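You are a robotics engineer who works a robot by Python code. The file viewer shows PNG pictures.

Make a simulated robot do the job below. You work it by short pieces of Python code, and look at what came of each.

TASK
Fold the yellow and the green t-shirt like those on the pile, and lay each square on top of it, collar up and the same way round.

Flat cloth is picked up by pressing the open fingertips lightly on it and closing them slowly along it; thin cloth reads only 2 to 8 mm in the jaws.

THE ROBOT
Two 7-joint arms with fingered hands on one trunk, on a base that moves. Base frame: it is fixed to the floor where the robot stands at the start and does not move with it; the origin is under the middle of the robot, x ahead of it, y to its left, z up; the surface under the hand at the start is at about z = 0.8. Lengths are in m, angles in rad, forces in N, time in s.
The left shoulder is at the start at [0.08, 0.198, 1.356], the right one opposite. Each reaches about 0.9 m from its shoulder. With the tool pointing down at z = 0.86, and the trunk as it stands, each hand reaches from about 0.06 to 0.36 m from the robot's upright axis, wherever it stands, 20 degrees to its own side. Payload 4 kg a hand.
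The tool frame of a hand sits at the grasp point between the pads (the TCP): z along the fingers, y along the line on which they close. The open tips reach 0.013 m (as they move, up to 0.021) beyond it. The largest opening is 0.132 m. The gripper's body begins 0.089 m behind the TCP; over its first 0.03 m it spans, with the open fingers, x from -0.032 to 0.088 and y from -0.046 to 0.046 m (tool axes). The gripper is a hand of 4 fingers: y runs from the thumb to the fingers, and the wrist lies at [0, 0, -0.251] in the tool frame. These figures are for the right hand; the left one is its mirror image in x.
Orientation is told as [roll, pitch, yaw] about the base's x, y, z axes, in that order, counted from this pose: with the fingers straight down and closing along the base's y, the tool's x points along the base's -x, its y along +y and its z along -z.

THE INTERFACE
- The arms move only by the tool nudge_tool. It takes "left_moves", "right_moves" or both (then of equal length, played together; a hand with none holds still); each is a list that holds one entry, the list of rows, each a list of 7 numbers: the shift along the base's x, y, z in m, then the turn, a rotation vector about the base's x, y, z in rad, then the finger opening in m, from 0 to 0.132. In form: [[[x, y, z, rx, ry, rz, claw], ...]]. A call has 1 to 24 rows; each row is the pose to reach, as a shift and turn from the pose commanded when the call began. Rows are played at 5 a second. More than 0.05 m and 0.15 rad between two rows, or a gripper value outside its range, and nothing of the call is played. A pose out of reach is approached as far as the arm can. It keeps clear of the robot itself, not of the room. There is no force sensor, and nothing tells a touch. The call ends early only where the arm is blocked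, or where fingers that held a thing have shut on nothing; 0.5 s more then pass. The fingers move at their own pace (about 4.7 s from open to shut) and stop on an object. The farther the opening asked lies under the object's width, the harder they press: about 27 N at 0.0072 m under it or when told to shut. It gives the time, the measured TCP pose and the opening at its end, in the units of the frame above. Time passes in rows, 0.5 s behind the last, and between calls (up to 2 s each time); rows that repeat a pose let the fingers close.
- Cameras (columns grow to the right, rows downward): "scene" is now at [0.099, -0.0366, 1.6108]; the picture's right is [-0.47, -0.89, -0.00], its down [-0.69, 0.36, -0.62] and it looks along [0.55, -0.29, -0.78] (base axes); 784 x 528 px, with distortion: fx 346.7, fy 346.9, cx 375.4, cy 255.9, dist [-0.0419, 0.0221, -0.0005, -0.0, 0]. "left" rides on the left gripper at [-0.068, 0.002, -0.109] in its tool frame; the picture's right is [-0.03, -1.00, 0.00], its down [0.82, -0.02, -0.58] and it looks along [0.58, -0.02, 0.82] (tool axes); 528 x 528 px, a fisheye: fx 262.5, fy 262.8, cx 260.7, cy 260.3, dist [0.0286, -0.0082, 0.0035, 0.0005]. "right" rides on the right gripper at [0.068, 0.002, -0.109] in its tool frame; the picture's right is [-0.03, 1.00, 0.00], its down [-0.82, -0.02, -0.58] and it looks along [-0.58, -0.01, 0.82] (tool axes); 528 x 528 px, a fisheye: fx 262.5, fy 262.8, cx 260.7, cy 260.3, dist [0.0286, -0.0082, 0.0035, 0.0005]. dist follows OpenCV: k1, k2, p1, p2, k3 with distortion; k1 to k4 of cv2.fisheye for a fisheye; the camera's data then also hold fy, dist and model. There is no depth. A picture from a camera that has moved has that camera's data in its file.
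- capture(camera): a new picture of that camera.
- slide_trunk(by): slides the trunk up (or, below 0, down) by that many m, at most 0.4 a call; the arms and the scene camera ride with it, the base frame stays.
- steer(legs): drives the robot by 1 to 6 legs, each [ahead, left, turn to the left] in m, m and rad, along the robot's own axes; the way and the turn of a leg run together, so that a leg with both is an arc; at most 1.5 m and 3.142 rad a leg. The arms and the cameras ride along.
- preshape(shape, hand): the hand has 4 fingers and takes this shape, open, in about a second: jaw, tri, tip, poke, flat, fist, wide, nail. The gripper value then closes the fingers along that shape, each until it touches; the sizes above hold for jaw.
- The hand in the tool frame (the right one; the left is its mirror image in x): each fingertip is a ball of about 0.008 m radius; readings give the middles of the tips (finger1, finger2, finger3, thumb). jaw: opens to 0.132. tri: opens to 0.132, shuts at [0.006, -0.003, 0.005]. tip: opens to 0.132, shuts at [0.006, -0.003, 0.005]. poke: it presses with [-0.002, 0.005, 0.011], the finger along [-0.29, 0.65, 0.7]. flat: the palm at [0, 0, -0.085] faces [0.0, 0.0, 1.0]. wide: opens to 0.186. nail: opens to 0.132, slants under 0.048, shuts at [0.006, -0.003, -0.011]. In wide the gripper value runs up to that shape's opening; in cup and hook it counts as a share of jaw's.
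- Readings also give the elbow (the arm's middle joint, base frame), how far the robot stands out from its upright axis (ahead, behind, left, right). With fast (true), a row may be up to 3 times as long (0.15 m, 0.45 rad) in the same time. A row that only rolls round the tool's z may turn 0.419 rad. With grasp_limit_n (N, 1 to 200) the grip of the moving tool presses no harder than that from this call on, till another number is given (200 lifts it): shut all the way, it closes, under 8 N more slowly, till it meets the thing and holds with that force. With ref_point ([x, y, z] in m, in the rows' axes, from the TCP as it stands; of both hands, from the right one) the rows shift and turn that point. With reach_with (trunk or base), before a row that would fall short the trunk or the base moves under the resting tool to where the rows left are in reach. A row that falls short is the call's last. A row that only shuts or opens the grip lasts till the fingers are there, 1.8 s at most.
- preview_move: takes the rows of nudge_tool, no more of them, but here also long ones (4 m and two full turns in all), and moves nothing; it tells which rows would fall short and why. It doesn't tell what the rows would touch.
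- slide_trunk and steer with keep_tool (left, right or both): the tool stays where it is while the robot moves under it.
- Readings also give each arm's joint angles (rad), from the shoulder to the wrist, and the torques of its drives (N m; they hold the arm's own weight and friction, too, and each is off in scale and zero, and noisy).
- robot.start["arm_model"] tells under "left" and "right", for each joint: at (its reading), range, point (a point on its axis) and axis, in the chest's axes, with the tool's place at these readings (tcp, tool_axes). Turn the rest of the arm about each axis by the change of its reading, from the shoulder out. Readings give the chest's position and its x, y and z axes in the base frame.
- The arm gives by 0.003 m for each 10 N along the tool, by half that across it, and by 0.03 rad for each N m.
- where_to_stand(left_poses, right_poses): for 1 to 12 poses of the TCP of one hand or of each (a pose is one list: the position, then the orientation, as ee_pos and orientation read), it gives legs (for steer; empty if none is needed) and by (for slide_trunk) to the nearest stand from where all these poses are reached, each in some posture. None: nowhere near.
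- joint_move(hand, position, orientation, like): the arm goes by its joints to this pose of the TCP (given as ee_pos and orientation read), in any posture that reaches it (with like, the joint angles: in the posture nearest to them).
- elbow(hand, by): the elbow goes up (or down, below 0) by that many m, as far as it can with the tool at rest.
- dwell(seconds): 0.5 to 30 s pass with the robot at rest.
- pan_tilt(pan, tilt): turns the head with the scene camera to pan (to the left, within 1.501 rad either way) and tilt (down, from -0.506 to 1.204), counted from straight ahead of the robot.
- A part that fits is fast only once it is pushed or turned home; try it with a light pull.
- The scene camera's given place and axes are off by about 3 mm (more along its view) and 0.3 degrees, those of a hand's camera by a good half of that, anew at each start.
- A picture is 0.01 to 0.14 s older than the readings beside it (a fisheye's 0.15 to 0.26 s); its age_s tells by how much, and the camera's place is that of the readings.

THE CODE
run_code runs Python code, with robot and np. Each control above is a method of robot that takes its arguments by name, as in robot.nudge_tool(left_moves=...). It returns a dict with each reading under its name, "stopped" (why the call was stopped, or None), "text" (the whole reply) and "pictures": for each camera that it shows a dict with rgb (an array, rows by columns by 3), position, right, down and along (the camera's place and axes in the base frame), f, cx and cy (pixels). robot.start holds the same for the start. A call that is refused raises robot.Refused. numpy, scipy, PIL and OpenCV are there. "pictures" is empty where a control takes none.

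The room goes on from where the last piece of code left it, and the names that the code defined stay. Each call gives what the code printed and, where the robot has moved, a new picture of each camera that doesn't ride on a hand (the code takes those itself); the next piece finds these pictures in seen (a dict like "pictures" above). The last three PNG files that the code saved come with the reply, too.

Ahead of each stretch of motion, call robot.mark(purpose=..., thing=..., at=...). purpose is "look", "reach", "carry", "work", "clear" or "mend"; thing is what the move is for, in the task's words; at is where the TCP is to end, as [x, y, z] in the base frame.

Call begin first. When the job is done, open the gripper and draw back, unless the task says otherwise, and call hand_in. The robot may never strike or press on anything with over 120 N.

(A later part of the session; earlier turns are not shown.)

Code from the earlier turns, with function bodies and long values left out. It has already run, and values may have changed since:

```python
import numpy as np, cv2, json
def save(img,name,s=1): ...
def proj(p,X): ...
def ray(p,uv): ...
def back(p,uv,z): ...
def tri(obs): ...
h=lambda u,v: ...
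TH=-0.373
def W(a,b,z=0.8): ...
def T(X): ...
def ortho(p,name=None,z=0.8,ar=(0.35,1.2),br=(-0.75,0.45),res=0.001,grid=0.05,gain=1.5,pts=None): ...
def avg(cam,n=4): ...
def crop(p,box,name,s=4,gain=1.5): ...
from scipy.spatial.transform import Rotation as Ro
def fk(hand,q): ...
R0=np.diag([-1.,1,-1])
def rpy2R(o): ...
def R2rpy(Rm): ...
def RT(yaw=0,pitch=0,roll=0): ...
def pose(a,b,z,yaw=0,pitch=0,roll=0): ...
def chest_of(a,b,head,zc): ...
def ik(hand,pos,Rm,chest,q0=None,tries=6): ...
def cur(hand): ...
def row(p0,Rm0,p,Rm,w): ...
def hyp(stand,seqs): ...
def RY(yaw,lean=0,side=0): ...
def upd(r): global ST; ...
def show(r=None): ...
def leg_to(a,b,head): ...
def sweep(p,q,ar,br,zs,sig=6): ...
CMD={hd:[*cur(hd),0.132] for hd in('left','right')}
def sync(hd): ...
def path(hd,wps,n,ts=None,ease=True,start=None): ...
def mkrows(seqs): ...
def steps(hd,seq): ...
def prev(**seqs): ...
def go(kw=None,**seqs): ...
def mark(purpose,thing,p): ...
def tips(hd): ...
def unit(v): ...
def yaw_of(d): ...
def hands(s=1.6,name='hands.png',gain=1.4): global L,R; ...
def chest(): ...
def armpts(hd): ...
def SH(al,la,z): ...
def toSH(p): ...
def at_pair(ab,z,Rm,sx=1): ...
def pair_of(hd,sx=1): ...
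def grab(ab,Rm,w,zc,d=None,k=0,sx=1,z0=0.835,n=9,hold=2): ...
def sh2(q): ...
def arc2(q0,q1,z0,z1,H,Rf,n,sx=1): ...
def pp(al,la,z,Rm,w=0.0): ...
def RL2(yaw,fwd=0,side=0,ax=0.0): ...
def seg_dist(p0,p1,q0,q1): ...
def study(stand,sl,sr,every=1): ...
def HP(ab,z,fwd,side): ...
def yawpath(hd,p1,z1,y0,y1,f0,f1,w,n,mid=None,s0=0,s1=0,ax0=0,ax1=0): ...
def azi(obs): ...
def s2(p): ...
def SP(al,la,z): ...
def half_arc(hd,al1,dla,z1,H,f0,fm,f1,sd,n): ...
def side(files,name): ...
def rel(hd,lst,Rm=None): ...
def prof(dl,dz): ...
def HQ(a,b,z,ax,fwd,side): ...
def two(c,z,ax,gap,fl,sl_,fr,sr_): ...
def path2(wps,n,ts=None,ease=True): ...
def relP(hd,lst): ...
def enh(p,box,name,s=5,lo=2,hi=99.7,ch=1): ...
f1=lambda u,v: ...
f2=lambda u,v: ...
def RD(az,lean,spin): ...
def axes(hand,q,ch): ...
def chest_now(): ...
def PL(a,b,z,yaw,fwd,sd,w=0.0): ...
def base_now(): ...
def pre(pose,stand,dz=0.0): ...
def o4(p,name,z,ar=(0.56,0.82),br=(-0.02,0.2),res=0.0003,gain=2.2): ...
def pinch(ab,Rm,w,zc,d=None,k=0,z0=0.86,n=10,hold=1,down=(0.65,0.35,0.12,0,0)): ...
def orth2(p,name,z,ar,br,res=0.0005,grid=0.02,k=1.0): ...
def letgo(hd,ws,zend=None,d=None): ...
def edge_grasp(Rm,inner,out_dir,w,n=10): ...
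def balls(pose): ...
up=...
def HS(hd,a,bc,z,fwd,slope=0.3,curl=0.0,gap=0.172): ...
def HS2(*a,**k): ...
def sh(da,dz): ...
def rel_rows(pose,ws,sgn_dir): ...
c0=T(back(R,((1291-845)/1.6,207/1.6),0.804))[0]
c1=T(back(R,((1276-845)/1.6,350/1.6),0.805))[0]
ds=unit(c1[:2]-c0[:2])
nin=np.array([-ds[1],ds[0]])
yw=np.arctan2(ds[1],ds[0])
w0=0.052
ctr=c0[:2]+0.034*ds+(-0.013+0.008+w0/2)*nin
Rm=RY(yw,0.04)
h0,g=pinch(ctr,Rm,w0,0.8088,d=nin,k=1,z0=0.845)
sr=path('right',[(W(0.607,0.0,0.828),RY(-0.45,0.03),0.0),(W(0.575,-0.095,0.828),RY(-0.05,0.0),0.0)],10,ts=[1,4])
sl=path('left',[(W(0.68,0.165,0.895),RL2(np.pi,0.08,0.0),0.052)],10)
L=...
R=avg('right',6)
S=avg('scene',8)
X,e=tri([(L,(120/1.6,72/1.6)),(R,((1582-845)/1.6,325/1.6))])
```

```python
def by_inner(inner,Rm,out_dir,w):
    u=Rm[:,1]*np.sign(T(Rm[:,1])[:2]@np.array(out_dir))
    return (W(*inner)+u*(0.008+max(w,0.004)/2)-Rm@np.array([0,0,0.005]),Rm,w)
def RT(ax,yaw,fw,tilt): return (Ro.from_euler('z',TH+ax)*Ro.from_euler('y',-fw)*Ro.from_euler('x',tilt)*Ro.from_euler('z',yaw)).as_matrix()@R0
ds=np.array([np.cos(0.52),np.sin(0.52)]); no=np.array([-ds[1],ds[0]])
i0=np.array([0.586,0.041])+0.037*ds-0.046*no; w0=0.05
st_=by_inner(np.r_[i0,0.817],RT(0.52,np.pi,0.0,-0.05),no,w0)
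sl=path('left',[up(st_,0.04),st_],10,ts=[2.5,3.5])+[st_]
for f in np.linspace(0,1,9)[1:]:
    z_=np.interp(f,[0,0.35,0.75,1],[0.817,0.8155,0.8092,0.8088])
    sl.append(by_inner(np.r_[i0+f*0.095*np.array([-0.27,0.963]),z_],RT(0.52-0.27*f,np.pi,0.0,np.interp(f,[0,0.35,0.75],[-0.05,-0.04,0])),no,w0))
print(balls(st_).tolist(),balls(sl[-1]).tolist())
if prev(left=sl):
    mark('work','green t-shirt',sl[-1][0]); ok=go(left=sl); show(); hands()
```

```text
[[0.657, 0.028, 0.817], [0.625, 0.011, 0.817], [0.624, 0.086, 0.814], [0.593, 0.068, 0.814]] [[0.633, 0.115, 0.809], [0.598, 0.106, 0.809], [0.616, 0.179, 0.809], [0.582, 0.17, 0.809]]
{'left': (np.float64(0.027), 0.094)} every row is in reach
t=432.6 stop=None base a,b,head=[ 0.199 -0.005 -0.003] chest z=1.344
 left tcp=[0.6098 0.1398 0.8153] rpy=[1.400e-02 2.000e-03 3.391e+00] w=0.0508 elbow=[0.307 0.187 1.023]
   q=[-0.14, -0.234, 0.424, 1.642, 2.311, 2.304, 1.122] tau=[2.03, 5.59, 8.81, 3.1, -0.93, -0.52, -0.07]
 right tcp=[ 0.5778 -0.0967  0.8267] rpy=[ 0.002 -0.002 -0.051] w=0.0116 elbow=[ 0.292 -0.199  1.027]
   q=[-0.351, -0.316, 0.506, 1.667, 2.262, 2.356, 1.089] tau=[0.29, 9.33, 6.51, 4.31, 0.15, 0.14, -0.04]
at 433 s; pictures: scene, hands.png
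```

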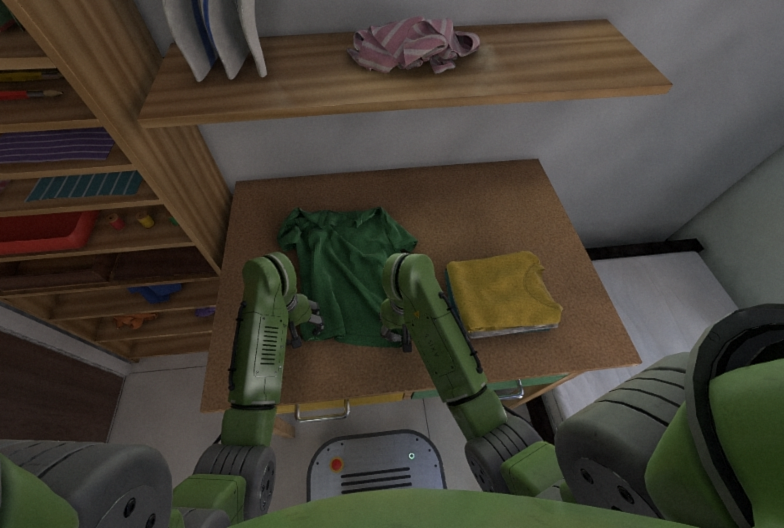

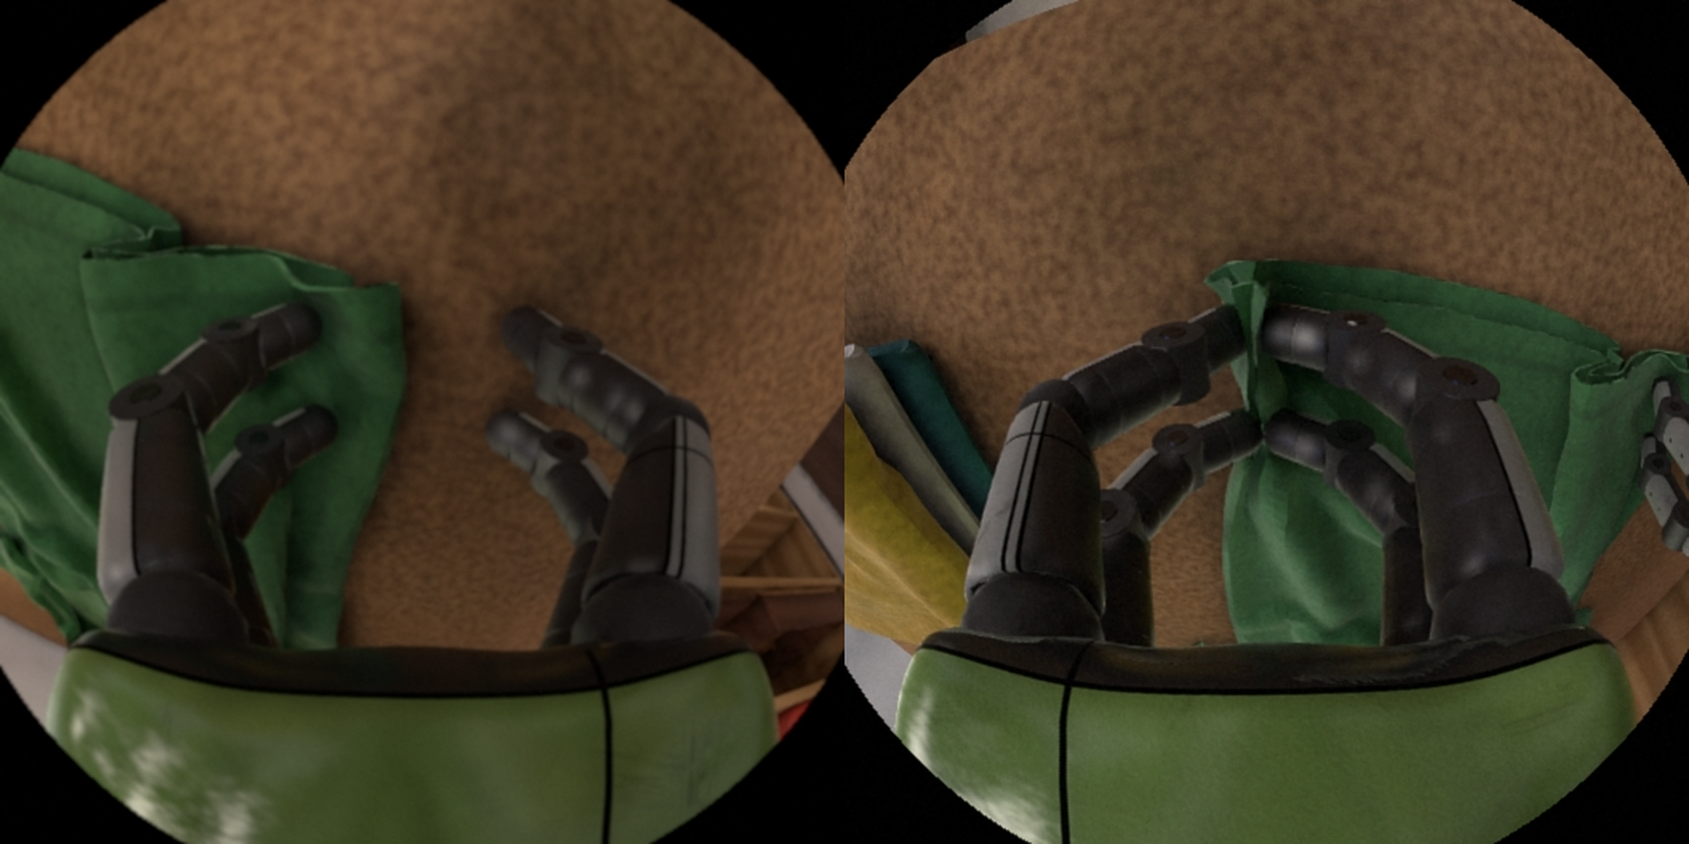

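```python
L=avg('left',4)
c0=T(back(L,(402/1.6,286/1.6),0.805))[0]; c1=T(back(L,(398/1.6,415/1.6),0.805))[0]; print(c0,c1, T(back(L,(180/1.6,225/1.6),0.806))[0])
ds=unit(c1[:2]-c0[:2]); nin=np.array([ds[1],-ds[0]]); yw=np.arctan2(ds[1],ds[0]); print(ds,nin,yw)
w0=0.05; ctr=c0[:2]+0.034*ds+(-0.015+0.008+w0/2)*nin
Rm=RY(np.pi+yw,0.0)
h0,g=pinch(ctr,Rm,w0,0.8088,d=nin,k=1,z0=0.825,down=(0.5,0,0))
sl=[up(tuple(CMD['left']),0.012),h0]+g
print(balls(g[2]).tolist())
if prev(left=sl):
    mark('reach','green t-shirt',g[-1][0]); ok=go(left=sl); show(); print(np.round(tips('left'),3)); hands()
```

```text
[0.58202736 0.12806707 0.805     ] [0.62780153 0.13849973 0.805     ] [0.57695218 0.05602845 0.806     ]
[0.97499717 0.2222173 ] [ 0.2222173  -0.97499717] 0.22408804310068128
[[0.644, 0.09, 0.809], [0.609, 0.082, 0.809], [0.629, 0.154, 0.809], [0.594, 0.146, 0.809]]
{'left': (np.float64(0.028), 0.026)} every row is in reach
t=436.1 stop=None base a,b,head=[ 0.199 -0.005 -0.003] chest z=1.344
 left tcp=[0.6268 0.0936 0.8128] rpy=[-3.000e-03  3.000e-03  3.366e+00] w=0.0122 elbow=[0.332 0.176 1.025]
   q=[-0.272, -0.136, 0.393, 1.564, 2.304, 2.288, 1.237] tau=[-0.17, 8.71, 10.9, 5.15, 0.37, 0.0, -0.02]
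 right tcp=[ 0.5773 -0.096   0.8266] rpy=[ 0.002 -0.002 -0.051] w=0.0116 elbow=[ 0.291 -0.2    1.027]
   q=[-0.353, -0.319, 0.508, 1.67, 2.262, 2.356, 1.091] tau=[0.36, 8.78, 6.9, 4.27, 0.18, 0.18, 0.03]

[[0.61  0.084 0.812]
 [0.646 0.091 0.81 ]
 [0.642 0.106 0.811]
 [0.606 0.099 0.81 ]]
at 438 s; pictures: scene, hands.png
```

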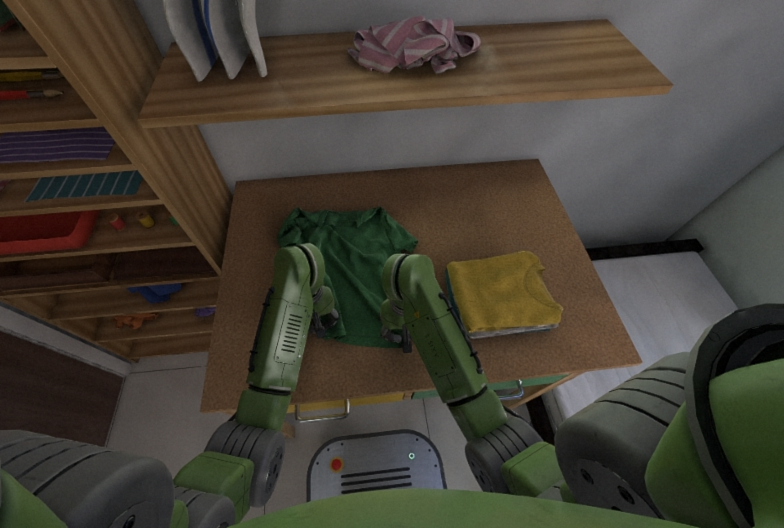

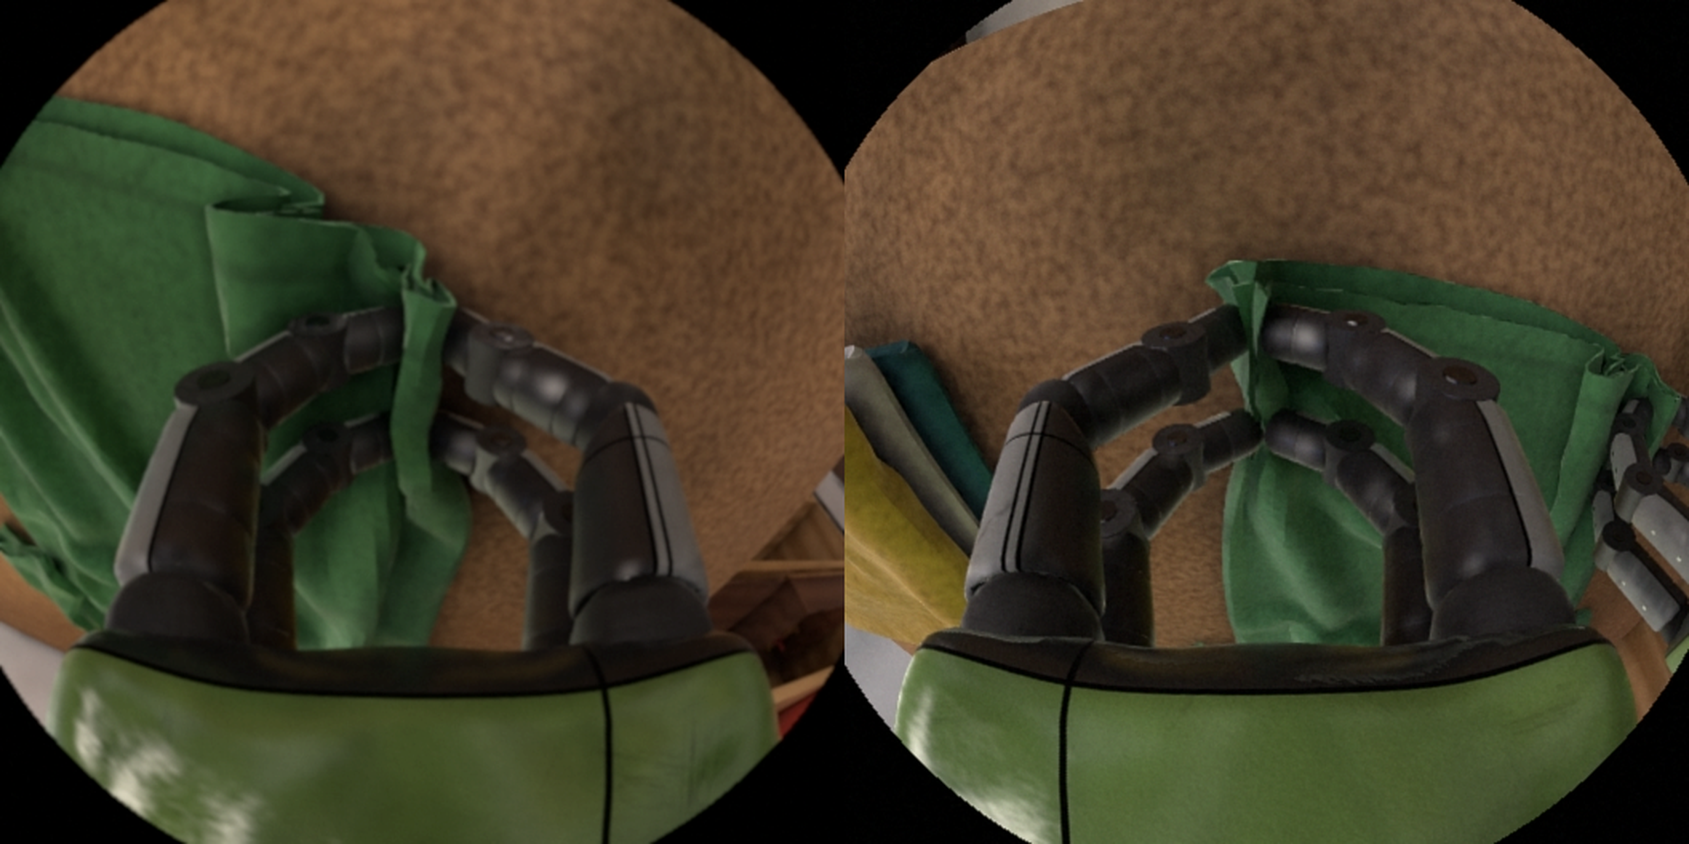

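```python
sl=path('left',[(W(0.60,0.135,0.835),RY(np.pi+0.12,0.0),0.0),(W(0.56,0.158,0.835),RY(np.pi+0.03,0.0),0.0),(W(0.515,0.16,0.825),RY(np.pi,0.0),0.0)],12,ts=[1,2,3])
sr=path('right',[(W(0.572,-0.095,0.835),RY(-0.03,0.0),0.0),(W(0.553,-0.092,0.835),RY(0.0,0.0),0.0),(W(0.515,-0.09,0.825),RY(0.0,0.0),0.0)],12,ts=[1,2,3])
if prev(left=sl,right=sr):
    mark('work','green t-shirt',sl[-1][0]); ok=go(left=sl,right=sr); show(); hands()
    S=avg('scene',16); orth2(S,'o.png',0.808,(0.44,1.0),(-0.24,0.28),0.00045,k=1.0)
```

```text
{'left': (np.float64(0.016), 0.029), 'right': (np.float64(0.01), 0.01)} every row is in reach
t=444.5 stop=None base a,b,head=[ 0.199 -0.005 -0.003] chest z=1.344
 left tcp=[0.518  0.1592 0.8224] rpy=[-3.000e-03 -5.000e-03  3.139e+00] w=0.0121 elbow=[0.217 0.199 1.031]
   q=[-0.131, -0.548, 0.48, 1.895, 2.286, 2.318, 0.85] tau=[1.24, 3.77, 9.27, 5.37, 0.06, -0.13, -0.01]
 right tcp=[ 0.5175 -0.0909  0.8235] rpy=[ 0.002  0.002 -0.002] w=0.0116 elbow=[ 0.242 -0.221  1.028]
   q=[-0.445, -0.476, 0.492, 1.827, 2.279, 2.335, 1.148] tau=[0.7, 5.81, 6.14, 4.61, 0.11, 0.15, 0.02]
at 455 s; pictures: scene, hands.png, o.png
```

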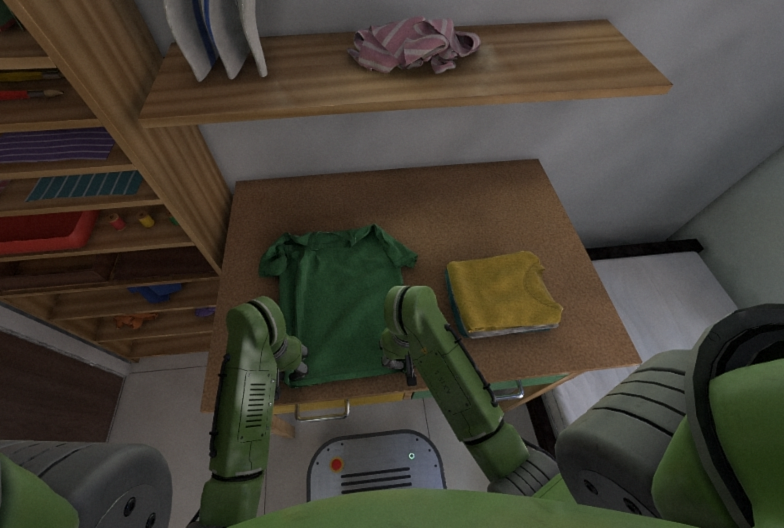

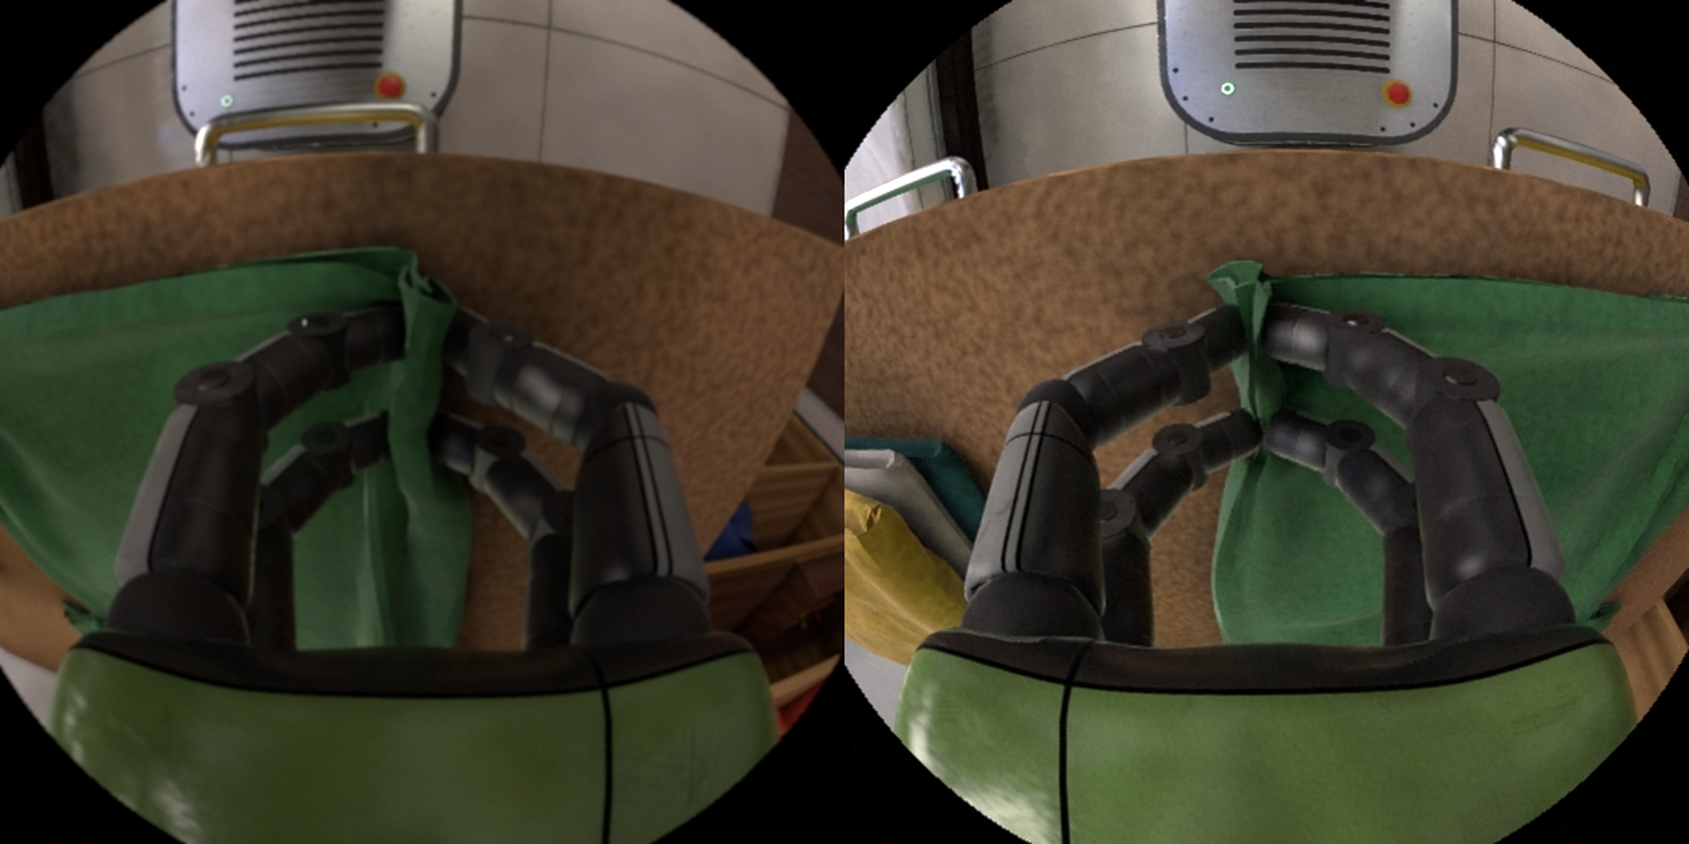

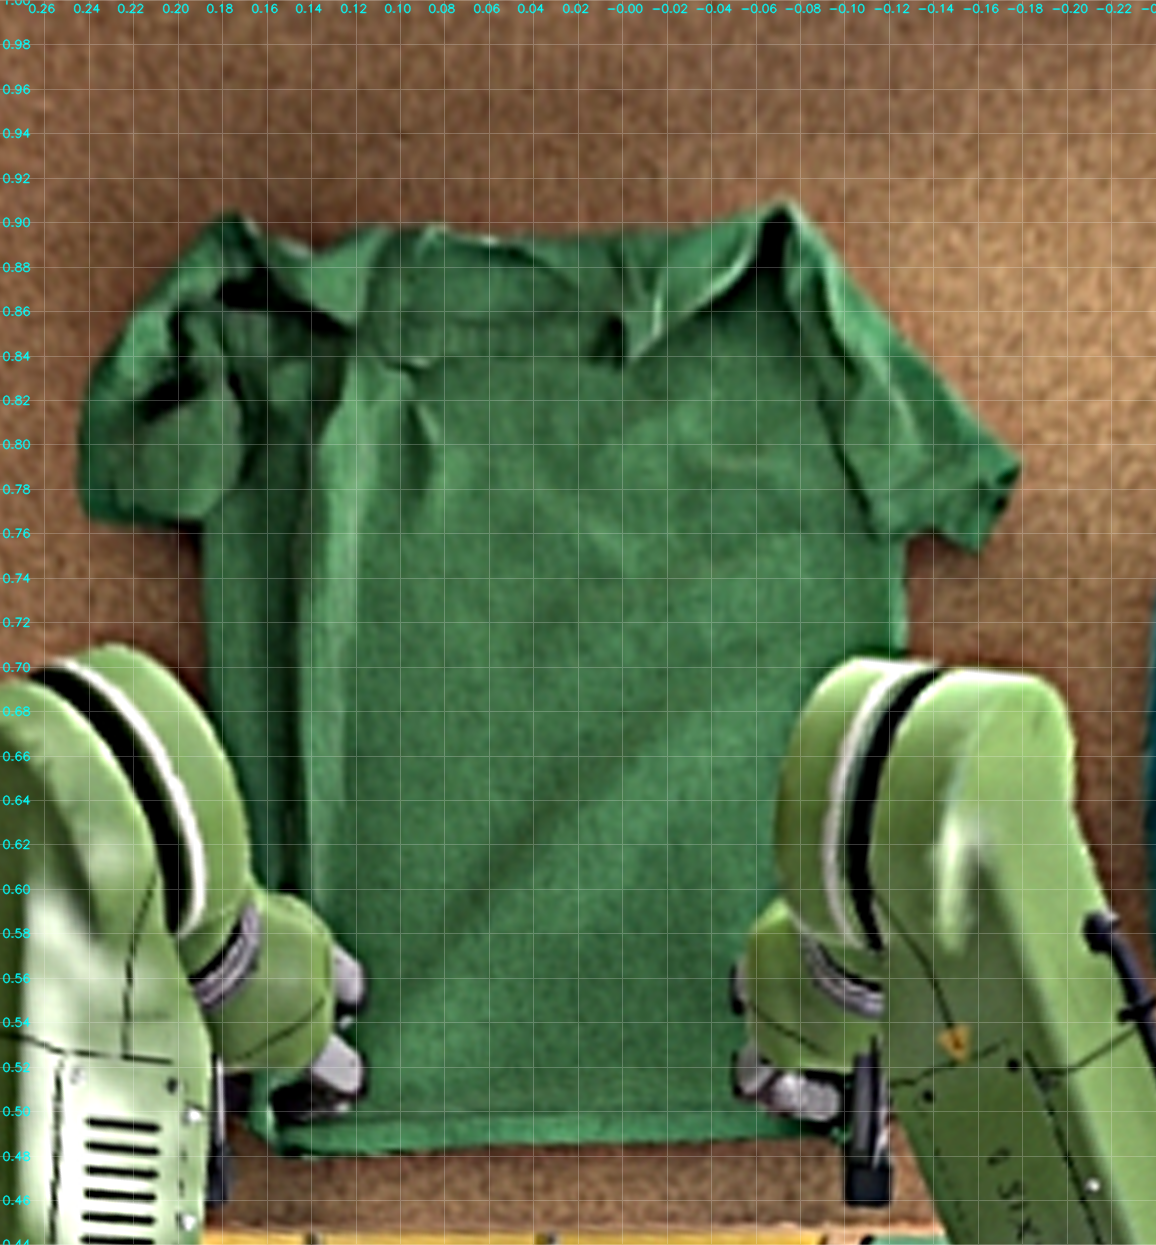

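```python
seqs={}
for hd,sg in(('left',1),('right',-1)):
    p,Rm,_=CMD[hd]; pt=T(p); ib=pt[1]-sg*0.012
    rows=[by_inner((0.516,ib,z_),Rm,(0,sg),w_) for z_,w_ in[(0.814,0.004),(0.8125,0.016),(0.8125,0.026),(0.8125,0.034),(0.8125,0.04),(0.8125,0.04)]]
    rows+=[by_inner((0.516,ib+sg*d_,z_),Rm,(0,sg),0.04) for d_,z_ in[(0.012,0.8125),(0.028,0.8125),(0.044,0.8125),(0.056,0.816),(0.06,0.835)]]
    seqs[hd]=rows
n0=len(seqs['left'])
seqs['left']+=path('left',[(W(0.60,0.19,0.90),RL2(2.7,0.1,0),0.03),(W(0.77,0.135,0.885),RL2(np.pi/2,0.25,-0.05),0.004)],13,ts=[1,2.6],start=seqs['left'][-1])
seqs['right']+=path('right',[(W(0.60,-0.115,0.90),RL2(0.45,0.1,0),0.03),(W(0.77,-0.035,0.885),RL2(np.pi/2,0.25,0.05),0.004)],13,ts=[1,2.6],start=seqs['right'][-1])
if prev(**seqs):
    mark('clear','green t-shirt',seqs['left'][n0-1][0]); ok=go(**{k:v[:n0] for k,v in seqs.items()})
    if ok:
        mark('reach','green t-shirt',seqs['left'][-1][0]); ok=go(**{k:v[n0:] for k,v in seqs.items()})
    show(); hands()
```

```text
{'left': (np.float64(0.027), 0.182), 'right': (np.float64(0.029), 0.181)} every row is in reach
Traceback (most recent call last):
  File "code145", line 13, in <module>
    mark('reach','green t-shirt',seqs['left'][-1][0]); ok=go(**{k:v[n0:] for k,v in seqs.items()})
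                                                          ~~^^^^^^^^^^^^^^^^^^^^^^^^^^^^^^^^^^^^^^
  File "code10", line 36, in go
    r=upd(robot.nudge_tool(**mkrows(part),**(kw or {})))
          ~~~~~~~~~~~~~~~~^^^^^^^^^^^^^^^^^^^^^^^^^^^^^
Refused: row 6 steps farther than a row can; nothing moved
at 461 s; pictures: scene
```

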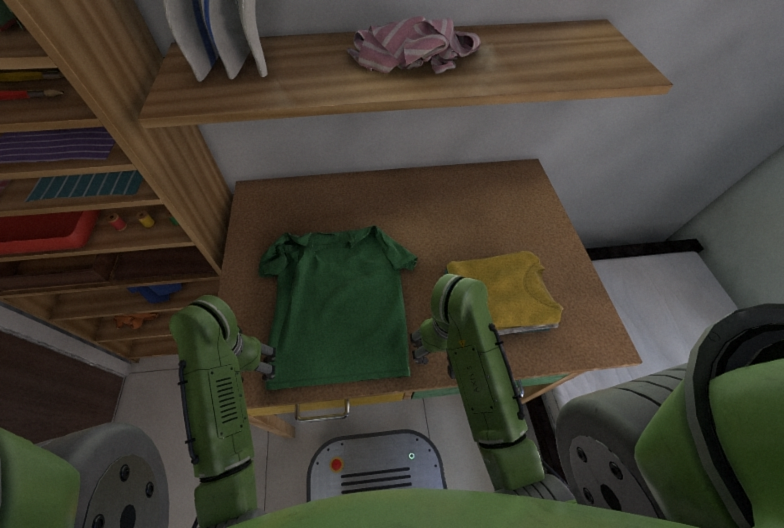

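```python
S=avg('scene',16); orth2(S,'o.png',0.805,(0.44,1.0),(-0.24,0.28),0.00045,k=1.0); SG=S
sl=path('left',[(W(0.60,0.19,0.90),RL2(2.6,0.1,0),0.03),(W(0.77,0.135,0.885),RL2(np.pi/2,0.25,-0.05),0.004)],15,ts=[1,2.6])
sr=path('right',[(W(0.60,-0.115,0.90),RL2(0.55,0.1,0),0.03),(W(0.77,-0.035,0.885),RL2(np.pi/2,0.25,0.05),0.004)],15,ts=[1,2.6])
if prev(left=sl,right=sr):
    ok=go(left=sl,right=sr); show(); hands()
```

```text
{'left': (np.float64(0.024), 0.144), 'right': (np.float64(0.025), 0.143)} every row is in reach
t=464.8 stop=None base a,b,head=[ 0.199 -0.005 -0.003] chest z=1.344
 left tcp=[0.7732 0.1343 0.8825] rpy=[-0.253  0.047  1.563] w=0.0038 elbow=[0.41  0.177 1.061]
   q=[-0.099, 0.024, 0.595, 1.285, 2.491, 2.021, -0.567] tau=[0.78, 12.15, 13.66, 5.89, 0.16, -0.4, 0.02]
 right tcp=[ 0.7725 -0.0354  0.8829] rpy=[-0.248 -0.051  1.576] w=0.0046 elbow=[ 0.424 -0.151  1.072]
   q=[-0.353, 0.124, 0.574, 1.171, 2.454, 1.977, -0.307] tau=[0.43, 18.07, 9.27, 5.56, 0.19, -0.12, 0.05]
at 465 s; pictures: scene, o.png, hands.png
```

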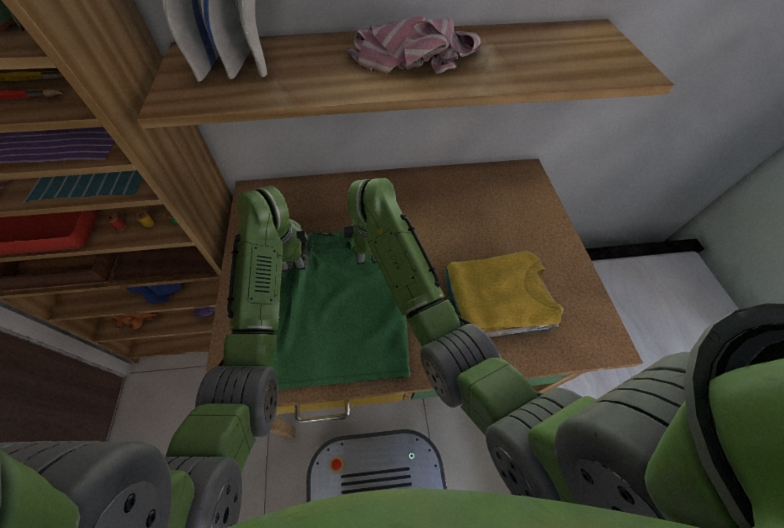

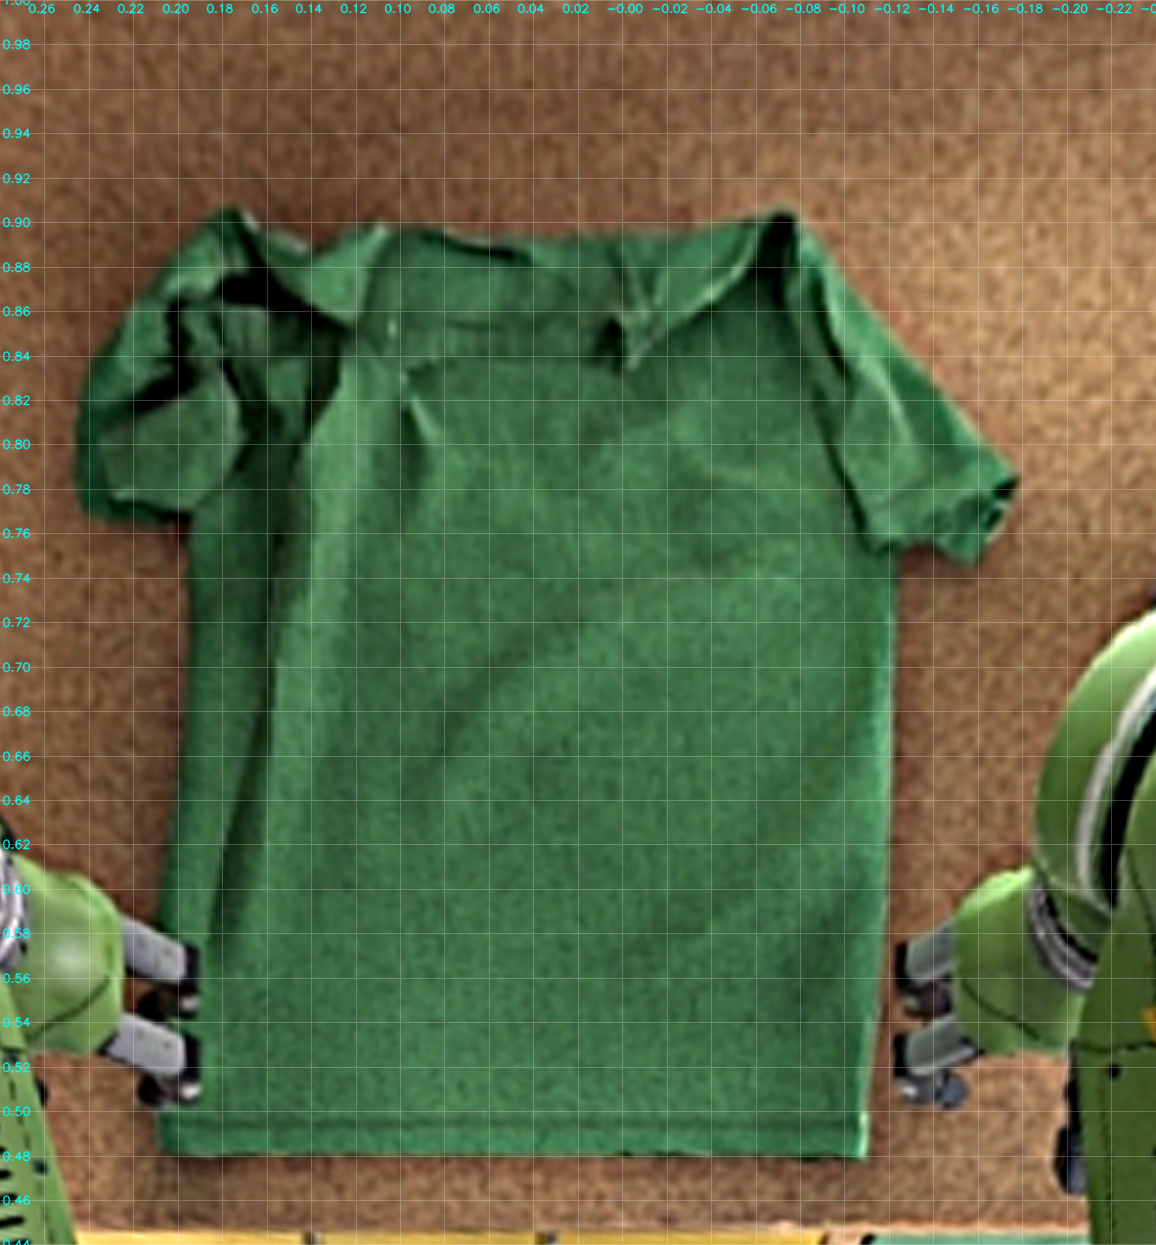

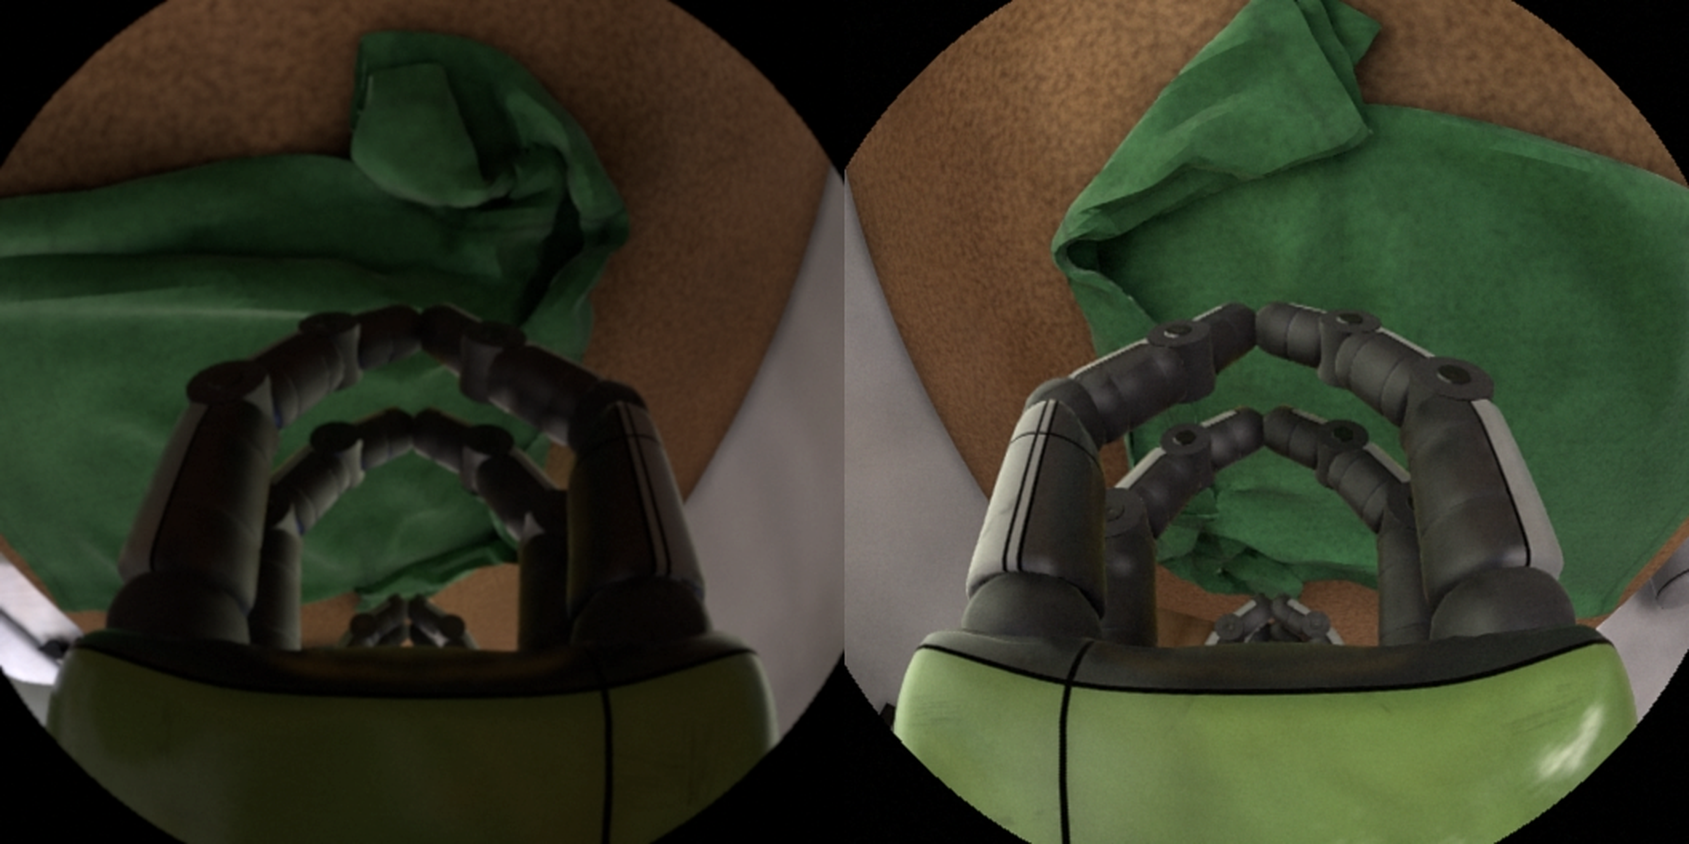

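```python
mark('work','green t-shirt',W(0.965,0.15,0.83))
r=upd(robot.steer(legs=[leg_to(0.26,-0.018,0.0)])); print(r['stopped']); sync('left'); sync('right')
seqs={}
for hd,sg,b0_ in(('left',1,0.137),('right',-1,-0.03)):
    Rm=RL2(np.pi/2,0.4,0.0); w0=0.06
    st_=by_inner((0.795,b0_,0.816),Rm,(1,0),w0)
    rows=path(hd,[up(st_,0.025),st_],8,ts=[2,3])
    for a_,z_,db in[(0.81,0.8155,0),(0.83,0.815,0),(0.85,0.8155,0.002),(0.868,0.818,0.004),(0.885,0.821,0.006),(0.90,0.822,0.008),(0.915,0.82,0.01),(0.93,0.819,0.012),(0.943,0.821,0.014),(0.948,0.84,0.014),(0.93,0.865,0.014)]:
        rows.append(by_inner((a_,b0_+sg*db,z_),Rm,(1,0),w0))
    seqs[hd]=rows
if r['stopped'] is None and prev(**seqs):
    ok=go(**seqs); show(); hands()
```

```text
None
{'left': (np.float64(0.031), 0.037), 'right': (np.float64(0.031), 0.039)} every row is in reach
t=471.5 stop=None base a,b,head=[ 0.259 -0.018  0.002] chest z=1.344
 left tcp=[0.9611 0.151  0.8859] rpy=[-0.401  0.004  1.567] w=0.0594 elbow=[0.553 0.167 1.099]
   q=[-0.051, 0.421, 0.374, 0.956, 2.644, 1.611, -0.431] tau=[0.22, 17.63, 14.46, 5.96, 0.04, -0.48, 0.02]
 right tcp=[ 0.9607 -0.0441  0.8861] rpy=[-0.403  0.     1.567] w=0.0595 elbow=[ 0.567 -0.141  1.121]
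   q=[-0.321, 0.553, 0.318, 0.81, 2.557, 1.545, -0.119] tau=[0.82, 25.51, 9.59, 5.35, 0.04, -0.31, 0.05]
at 472 s; pictures: scene, hands.png
```

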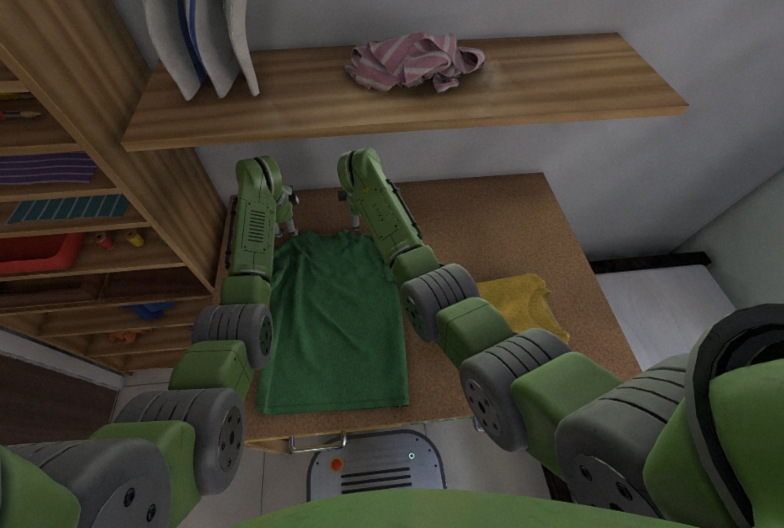

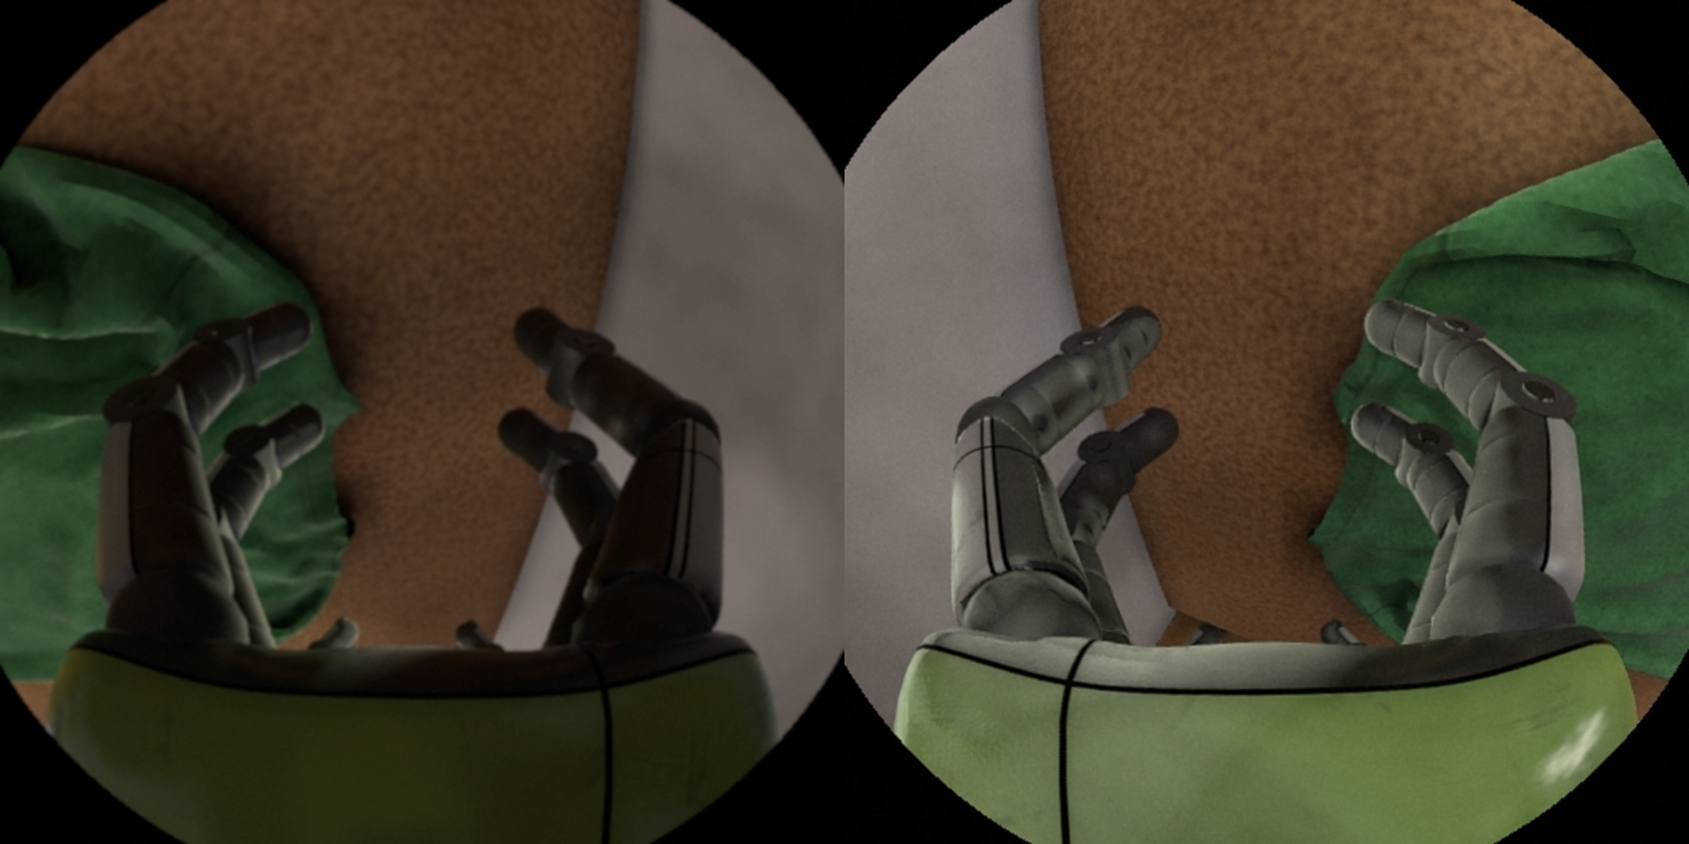

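```python
sl=path('left',[(W(0.80,0.205,0.895),RD(0.9,0.22,np.pi/2+1.15),0.055)],10)
sr=path('right',[(W(0.80,-0.115,0.895),RD(-0.9,0.22,np.pi/2-1.15),0.055)],10)
if prev(left=sl,right=sr):
    mark('reach','green t-shirt',sl[-1][0]); ok=go(left=sl,right=sr); show(); hands()
    S=avg('scene',12); orth2(S,'o.png',0.806,(0.44,1.0),(-0.24,0.28),0.00045,k=1.0)
```

```text
{'left': (np.float64(0.022), 0.147), 'right': (np.float64(0.023), 0.147)} every row is in reach
t=474.1 stop=None base a,b,head=[ 0.259 -0.018  0.002] chest z=1.344
 left tcp=[0.7984 0.2044 0.8964] rpy=[-0.215  0.056  2.713] w=0.0550 elbow=[0.465 0.173 1.062]
   q=[-0.04, -0.014, 0.639, 1.332, 2.124, 2.29, 0.298] tau=[0.57, 12.62, 13.52, 5.77, -0.15, -0.2, -0.08]
 right tcp=[ 0.7981 -0.1155  0.8968] rpy=[-0.215 -0.051  0.427] w=0.0550 elbow=[ 0.479 -0.169  1.072]
   q=[-0.332, 0.065, 0.642, 1.215, 2.061, 2.332, 0.552] tau=[0.72, 18.41, 9.1, 4.48, -0.23, 0.01, -0.04]
at 474 s; pictures: scene, hands.png, o.png
```

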